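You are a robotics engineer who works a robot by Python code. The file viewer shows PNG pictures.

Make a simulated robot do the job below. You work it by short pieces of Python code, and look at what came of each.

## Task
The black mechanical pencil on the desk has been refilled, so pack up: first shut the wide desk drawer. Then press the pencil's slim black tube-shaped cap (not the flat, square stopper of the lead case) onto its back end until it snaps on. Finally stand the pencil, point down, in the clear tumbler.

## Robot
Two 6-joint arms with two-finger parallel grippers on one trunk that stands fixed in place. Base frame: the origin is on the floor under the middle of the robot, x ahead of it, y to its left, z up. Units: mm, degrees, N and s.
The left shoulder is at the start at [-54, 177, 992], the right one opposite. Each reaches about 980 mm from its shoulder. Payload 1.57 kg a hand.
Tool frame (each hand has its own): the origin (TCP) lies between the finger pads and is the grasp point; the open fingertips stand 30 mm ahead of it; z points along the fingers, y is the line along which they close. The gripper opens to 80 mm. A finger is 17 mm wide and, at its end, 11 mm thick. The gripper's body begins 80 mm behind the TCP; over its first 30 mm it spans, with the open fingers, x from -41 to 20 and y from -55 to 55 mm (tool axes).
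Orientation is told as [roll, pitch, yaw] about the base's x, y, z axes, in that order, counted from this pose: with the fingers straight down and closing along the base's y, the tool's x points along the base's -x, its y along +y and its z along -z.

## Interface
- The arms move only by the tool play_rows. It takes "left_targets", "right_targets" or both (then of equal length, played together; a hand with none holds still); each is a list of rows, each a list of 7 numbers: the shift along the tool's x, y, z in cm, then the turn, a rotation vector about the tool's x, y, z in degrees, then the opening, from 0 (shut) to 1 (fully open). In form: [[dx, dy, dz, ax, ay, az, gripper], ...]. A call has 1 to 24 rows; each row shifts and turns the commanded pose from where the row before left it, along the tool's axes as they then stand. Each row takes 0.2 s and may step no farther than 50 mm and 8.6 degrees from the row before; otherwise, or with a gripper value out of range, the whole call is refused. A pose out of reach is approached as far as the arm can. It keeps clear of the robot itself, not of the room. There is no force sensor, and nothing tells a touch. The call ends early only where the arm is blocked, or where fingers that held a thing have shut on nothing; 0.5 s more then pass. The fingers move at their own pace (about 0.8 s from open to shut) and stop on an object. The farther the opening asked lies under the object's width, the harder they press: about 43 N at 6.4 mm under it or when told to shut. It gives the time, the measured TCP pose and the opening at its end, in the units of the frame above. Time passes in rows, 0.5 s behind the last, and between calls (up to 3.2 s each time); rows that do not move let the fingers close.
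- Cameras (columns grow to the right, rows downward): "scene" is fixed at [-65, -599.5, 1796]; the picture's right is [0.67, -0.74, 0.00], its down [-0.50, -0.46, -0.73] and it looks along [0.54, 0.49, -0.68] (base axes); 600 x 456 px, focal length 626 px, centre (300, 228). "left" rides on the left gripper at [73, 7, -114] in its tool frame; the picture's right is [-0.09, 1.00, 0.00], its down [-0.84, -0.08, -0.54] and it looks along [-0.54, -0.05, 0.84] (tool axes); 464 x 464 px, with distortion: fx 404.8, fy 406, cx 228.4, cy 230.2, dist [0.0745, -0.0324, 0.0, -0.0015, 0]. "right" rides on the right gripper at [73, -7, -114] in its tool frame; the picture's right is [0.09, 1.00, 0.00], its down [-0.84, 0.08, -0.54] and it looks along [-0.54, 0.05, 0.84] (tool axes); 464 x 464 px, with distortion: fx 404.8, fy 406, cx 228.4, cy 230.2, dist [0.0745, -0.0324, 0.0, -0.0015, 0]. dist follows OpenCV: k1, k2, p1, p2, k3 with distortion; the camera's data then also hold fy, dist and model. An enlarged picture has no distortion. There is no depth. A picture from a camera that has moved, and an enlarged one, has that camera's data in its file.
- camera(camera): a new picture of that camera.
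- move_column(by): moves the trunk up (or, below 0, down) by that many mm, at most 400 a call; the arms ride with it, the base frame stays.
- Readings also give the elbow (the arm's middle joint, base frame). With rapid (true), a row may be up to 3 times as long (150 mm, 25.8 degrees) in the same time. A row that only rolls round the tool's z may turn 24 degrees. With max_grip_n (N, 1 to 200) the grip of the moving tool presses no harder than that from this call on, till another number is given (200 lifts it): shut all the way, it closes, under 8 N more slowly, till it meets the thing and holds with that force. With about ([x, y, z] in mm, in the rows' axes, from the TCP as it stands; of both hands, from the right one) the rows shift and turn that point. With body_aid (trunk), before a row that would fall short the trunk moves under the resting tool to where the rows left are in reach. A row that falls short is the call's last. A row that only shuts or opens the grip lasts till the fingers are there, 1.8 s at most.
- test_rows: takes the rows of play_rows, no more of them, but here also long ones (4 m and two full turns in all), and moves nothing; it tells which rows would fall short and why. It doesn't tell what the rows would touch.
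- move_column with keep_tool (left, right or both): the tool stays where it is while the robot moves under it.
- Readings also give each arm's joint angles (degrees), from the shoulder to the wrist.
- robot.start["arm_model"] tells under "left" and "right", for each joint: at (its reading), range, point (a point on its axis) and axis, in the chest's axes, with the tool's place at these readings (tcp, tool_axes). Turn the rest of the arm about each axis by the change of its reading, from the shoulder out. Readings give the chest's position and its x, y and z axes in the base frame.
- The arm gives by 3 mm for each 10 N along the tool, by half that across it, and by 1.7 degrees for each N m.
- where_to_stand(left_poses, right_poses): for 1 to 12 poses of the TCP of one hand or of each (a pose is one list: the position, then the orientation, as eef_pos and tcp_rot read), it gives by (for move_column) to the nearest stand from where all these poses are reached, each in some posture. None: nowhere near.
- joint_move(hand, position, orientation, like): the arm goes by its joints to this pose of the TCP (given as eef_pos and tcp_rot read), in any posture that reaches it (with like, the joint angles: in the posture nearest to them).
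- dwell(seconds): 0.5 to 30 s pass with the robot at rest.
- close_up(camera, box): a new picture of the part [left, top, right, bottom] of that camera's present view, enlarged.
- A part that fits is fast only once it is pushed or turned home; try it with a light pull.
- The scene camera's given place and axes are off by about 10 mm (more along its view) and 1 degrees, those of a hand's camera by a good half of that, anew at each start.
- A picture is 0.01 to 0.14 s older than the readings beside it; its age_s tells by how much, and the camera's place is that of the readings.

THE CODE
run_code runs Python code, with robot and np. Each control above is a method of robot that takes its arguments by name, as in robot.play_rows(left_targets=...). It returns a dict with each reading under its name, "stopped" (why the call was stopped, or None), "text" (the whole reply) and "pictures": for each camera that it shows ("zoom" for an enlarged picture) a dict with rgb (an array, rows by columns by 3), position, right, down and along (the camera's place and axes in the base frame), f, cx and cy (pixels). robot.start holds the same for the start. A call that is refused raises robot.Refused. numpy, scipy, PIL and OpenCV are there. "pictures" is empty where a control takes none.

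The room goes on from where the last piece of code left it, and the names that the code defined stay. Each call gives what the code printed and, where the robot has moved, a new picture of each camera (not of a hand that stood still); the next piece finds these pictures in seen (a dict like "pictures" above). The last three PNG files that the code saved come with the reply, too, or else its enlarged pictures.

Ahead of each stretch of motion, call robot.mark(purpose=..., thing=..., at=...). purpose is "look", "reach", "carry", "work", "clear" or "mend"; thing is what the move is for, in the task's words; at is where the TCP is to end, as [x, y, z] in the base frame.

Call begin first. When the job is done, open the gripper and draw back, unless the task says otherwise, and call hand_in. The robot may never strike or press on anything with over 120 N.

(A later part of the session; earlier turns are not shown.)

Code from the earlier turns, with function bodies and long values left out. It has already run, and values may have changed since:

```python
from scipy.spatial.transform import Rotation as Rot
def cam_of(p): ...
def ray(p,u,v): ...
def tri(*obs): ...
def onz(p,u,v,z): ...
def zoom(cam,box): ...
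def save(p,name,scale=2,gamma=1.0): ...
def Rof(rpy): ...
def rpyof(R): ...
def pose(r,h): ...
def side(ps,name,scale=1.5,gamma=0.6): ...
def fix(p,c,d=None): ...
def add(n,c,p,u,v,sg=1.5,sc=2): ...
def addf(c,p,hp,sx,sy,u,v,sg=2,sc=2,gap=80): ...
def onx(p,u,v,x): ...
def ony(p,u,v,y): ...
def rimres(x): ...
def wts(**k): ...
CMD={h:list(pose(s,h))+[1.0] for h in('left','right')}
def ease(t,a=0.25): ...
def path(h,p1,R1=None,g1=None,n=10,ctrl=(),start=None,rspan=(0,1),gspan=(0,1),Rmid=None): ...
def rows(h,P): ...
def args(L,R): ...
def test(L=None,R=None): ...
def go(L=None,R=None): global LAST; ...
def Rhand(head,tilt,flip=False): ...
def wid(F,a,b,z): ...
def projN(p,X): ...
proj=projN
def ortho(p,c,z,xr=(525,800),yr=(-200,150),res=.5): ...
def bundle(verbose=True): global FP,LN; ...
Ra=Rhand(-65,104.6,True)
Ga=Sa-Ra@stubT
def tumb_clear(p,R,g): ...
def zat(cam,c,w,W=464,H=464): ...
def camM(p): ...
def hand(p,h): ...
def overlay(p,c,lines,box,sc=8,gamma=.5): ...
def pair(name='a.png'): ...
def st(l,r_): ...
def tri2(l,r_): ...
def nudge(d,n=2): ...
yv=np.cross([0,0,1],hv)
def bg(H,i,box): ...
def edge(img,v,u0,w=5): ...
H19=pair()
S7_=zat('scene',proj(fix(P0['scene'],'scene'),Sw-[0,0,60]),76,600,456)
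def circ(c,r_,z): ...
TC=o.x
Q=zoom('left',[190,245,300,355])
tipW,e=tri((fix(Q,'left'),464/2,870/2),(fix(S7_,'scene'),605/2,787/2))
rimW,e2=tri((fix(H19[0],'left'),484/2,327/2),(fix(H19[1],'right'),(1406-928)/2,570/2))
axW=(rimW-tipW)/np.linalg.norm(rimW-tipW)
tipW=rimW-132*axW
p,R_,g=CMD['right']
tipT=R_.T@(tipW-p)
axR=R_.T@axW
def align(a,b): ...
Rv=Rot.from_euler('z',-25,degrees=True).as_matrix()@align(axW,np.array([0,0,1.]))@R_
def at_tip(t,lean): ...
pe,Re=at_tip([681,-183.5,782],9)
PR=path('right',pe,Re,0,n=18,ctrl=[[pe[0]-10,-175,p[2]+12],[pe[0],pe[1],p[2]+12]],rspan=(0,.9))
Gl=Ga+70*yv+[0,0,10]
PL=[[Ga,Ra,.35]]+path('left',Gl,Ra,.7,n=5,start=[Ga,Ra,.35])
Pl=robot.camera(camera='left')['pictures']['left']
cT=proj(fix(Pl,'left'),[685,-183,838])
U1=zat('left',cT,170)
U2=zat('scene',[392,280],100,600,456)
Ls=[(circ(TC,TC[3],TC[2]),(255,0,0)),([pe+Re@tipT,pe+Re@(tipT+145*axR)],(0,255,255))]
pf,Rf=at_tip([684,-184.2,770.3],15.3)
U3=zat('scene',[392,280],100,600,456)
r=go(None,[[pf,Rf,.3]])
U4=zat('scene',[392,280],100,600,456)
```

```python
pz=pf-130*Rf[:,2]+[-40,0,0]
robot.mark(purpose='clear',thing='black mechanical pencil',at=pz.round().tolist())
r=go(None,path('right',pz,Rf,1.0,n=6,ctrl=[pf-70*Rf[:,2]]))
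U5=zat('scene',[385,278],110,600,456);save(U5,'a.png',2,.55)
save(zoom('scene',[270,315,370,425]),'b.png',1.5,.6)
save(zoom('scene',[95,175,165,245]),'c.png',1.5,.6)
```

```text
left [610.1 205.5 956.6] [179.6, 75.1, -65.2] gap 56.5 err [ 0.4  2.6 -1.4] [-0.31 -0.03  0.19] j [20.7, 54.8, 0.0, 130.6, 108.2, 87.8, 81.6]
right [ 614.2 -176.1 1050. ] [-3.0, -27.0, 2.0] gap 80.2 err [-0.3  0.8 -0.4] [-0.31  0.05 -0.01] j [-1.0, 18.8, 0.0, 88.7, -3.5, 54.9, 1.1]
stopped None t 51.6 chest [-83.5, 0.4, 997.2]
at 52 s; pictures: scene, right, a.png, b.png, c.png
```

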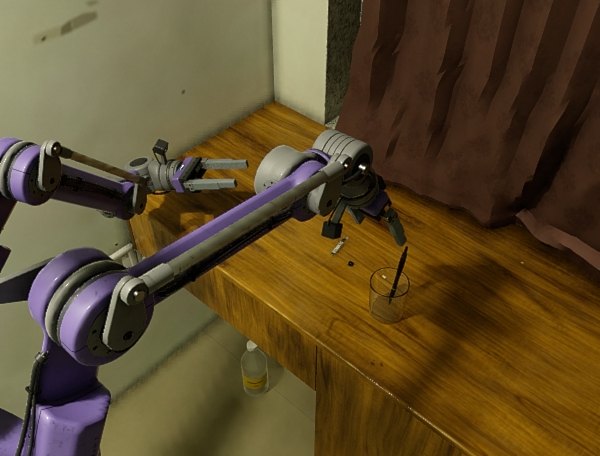

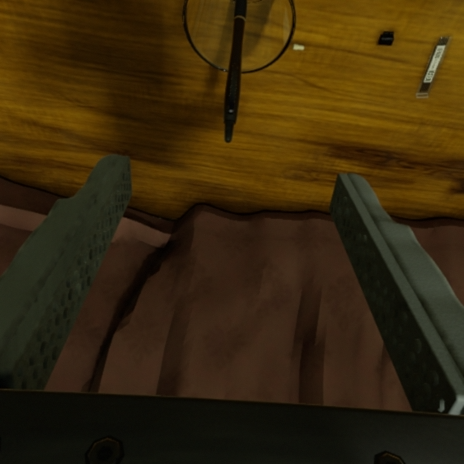

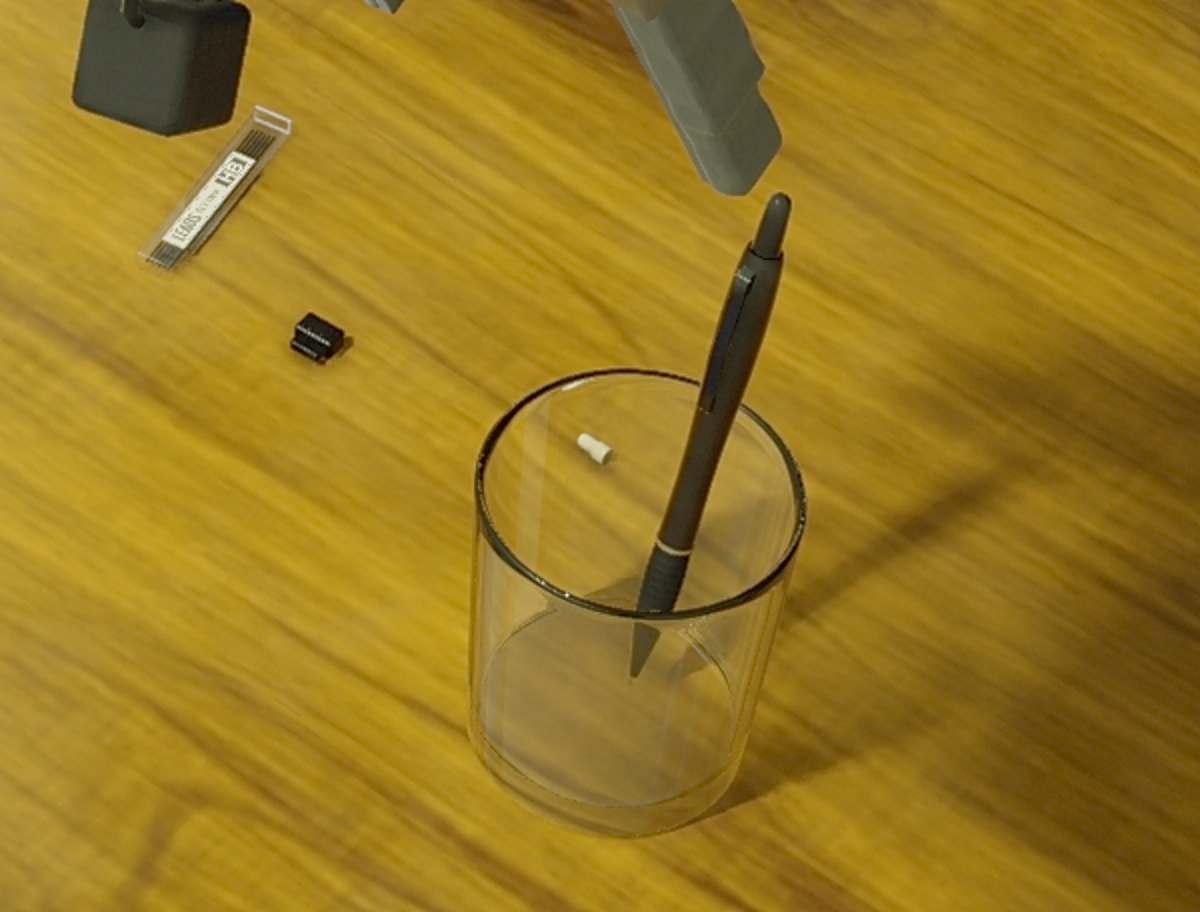

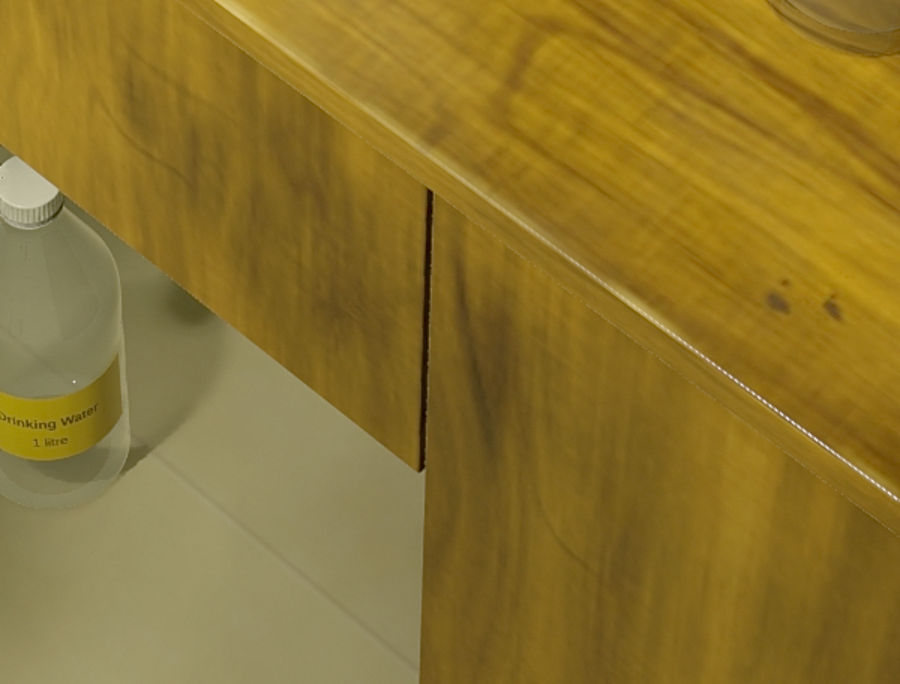

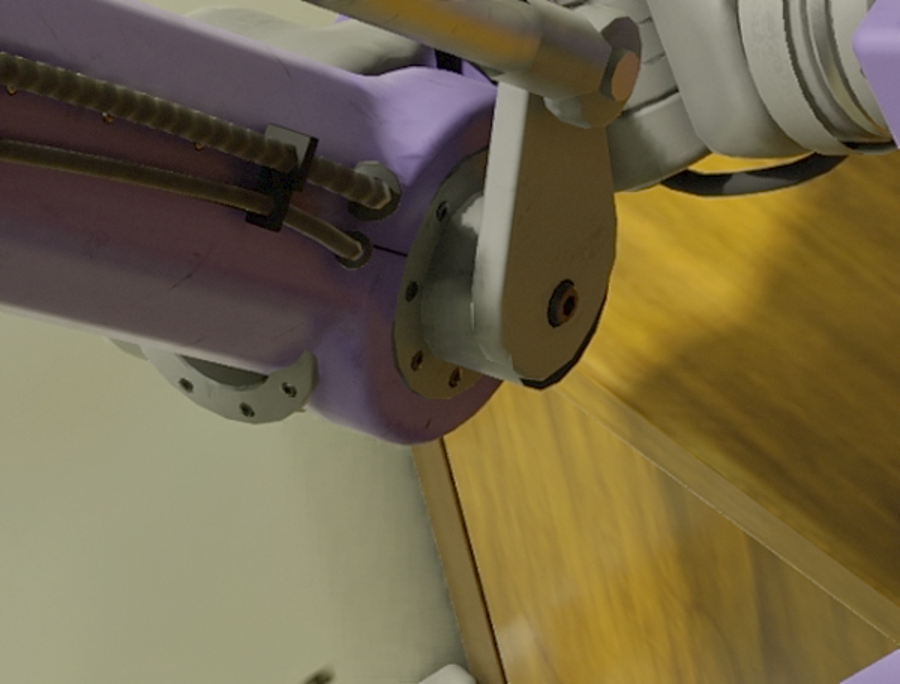

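Request:
hand_in()

```text
Handed in.
```

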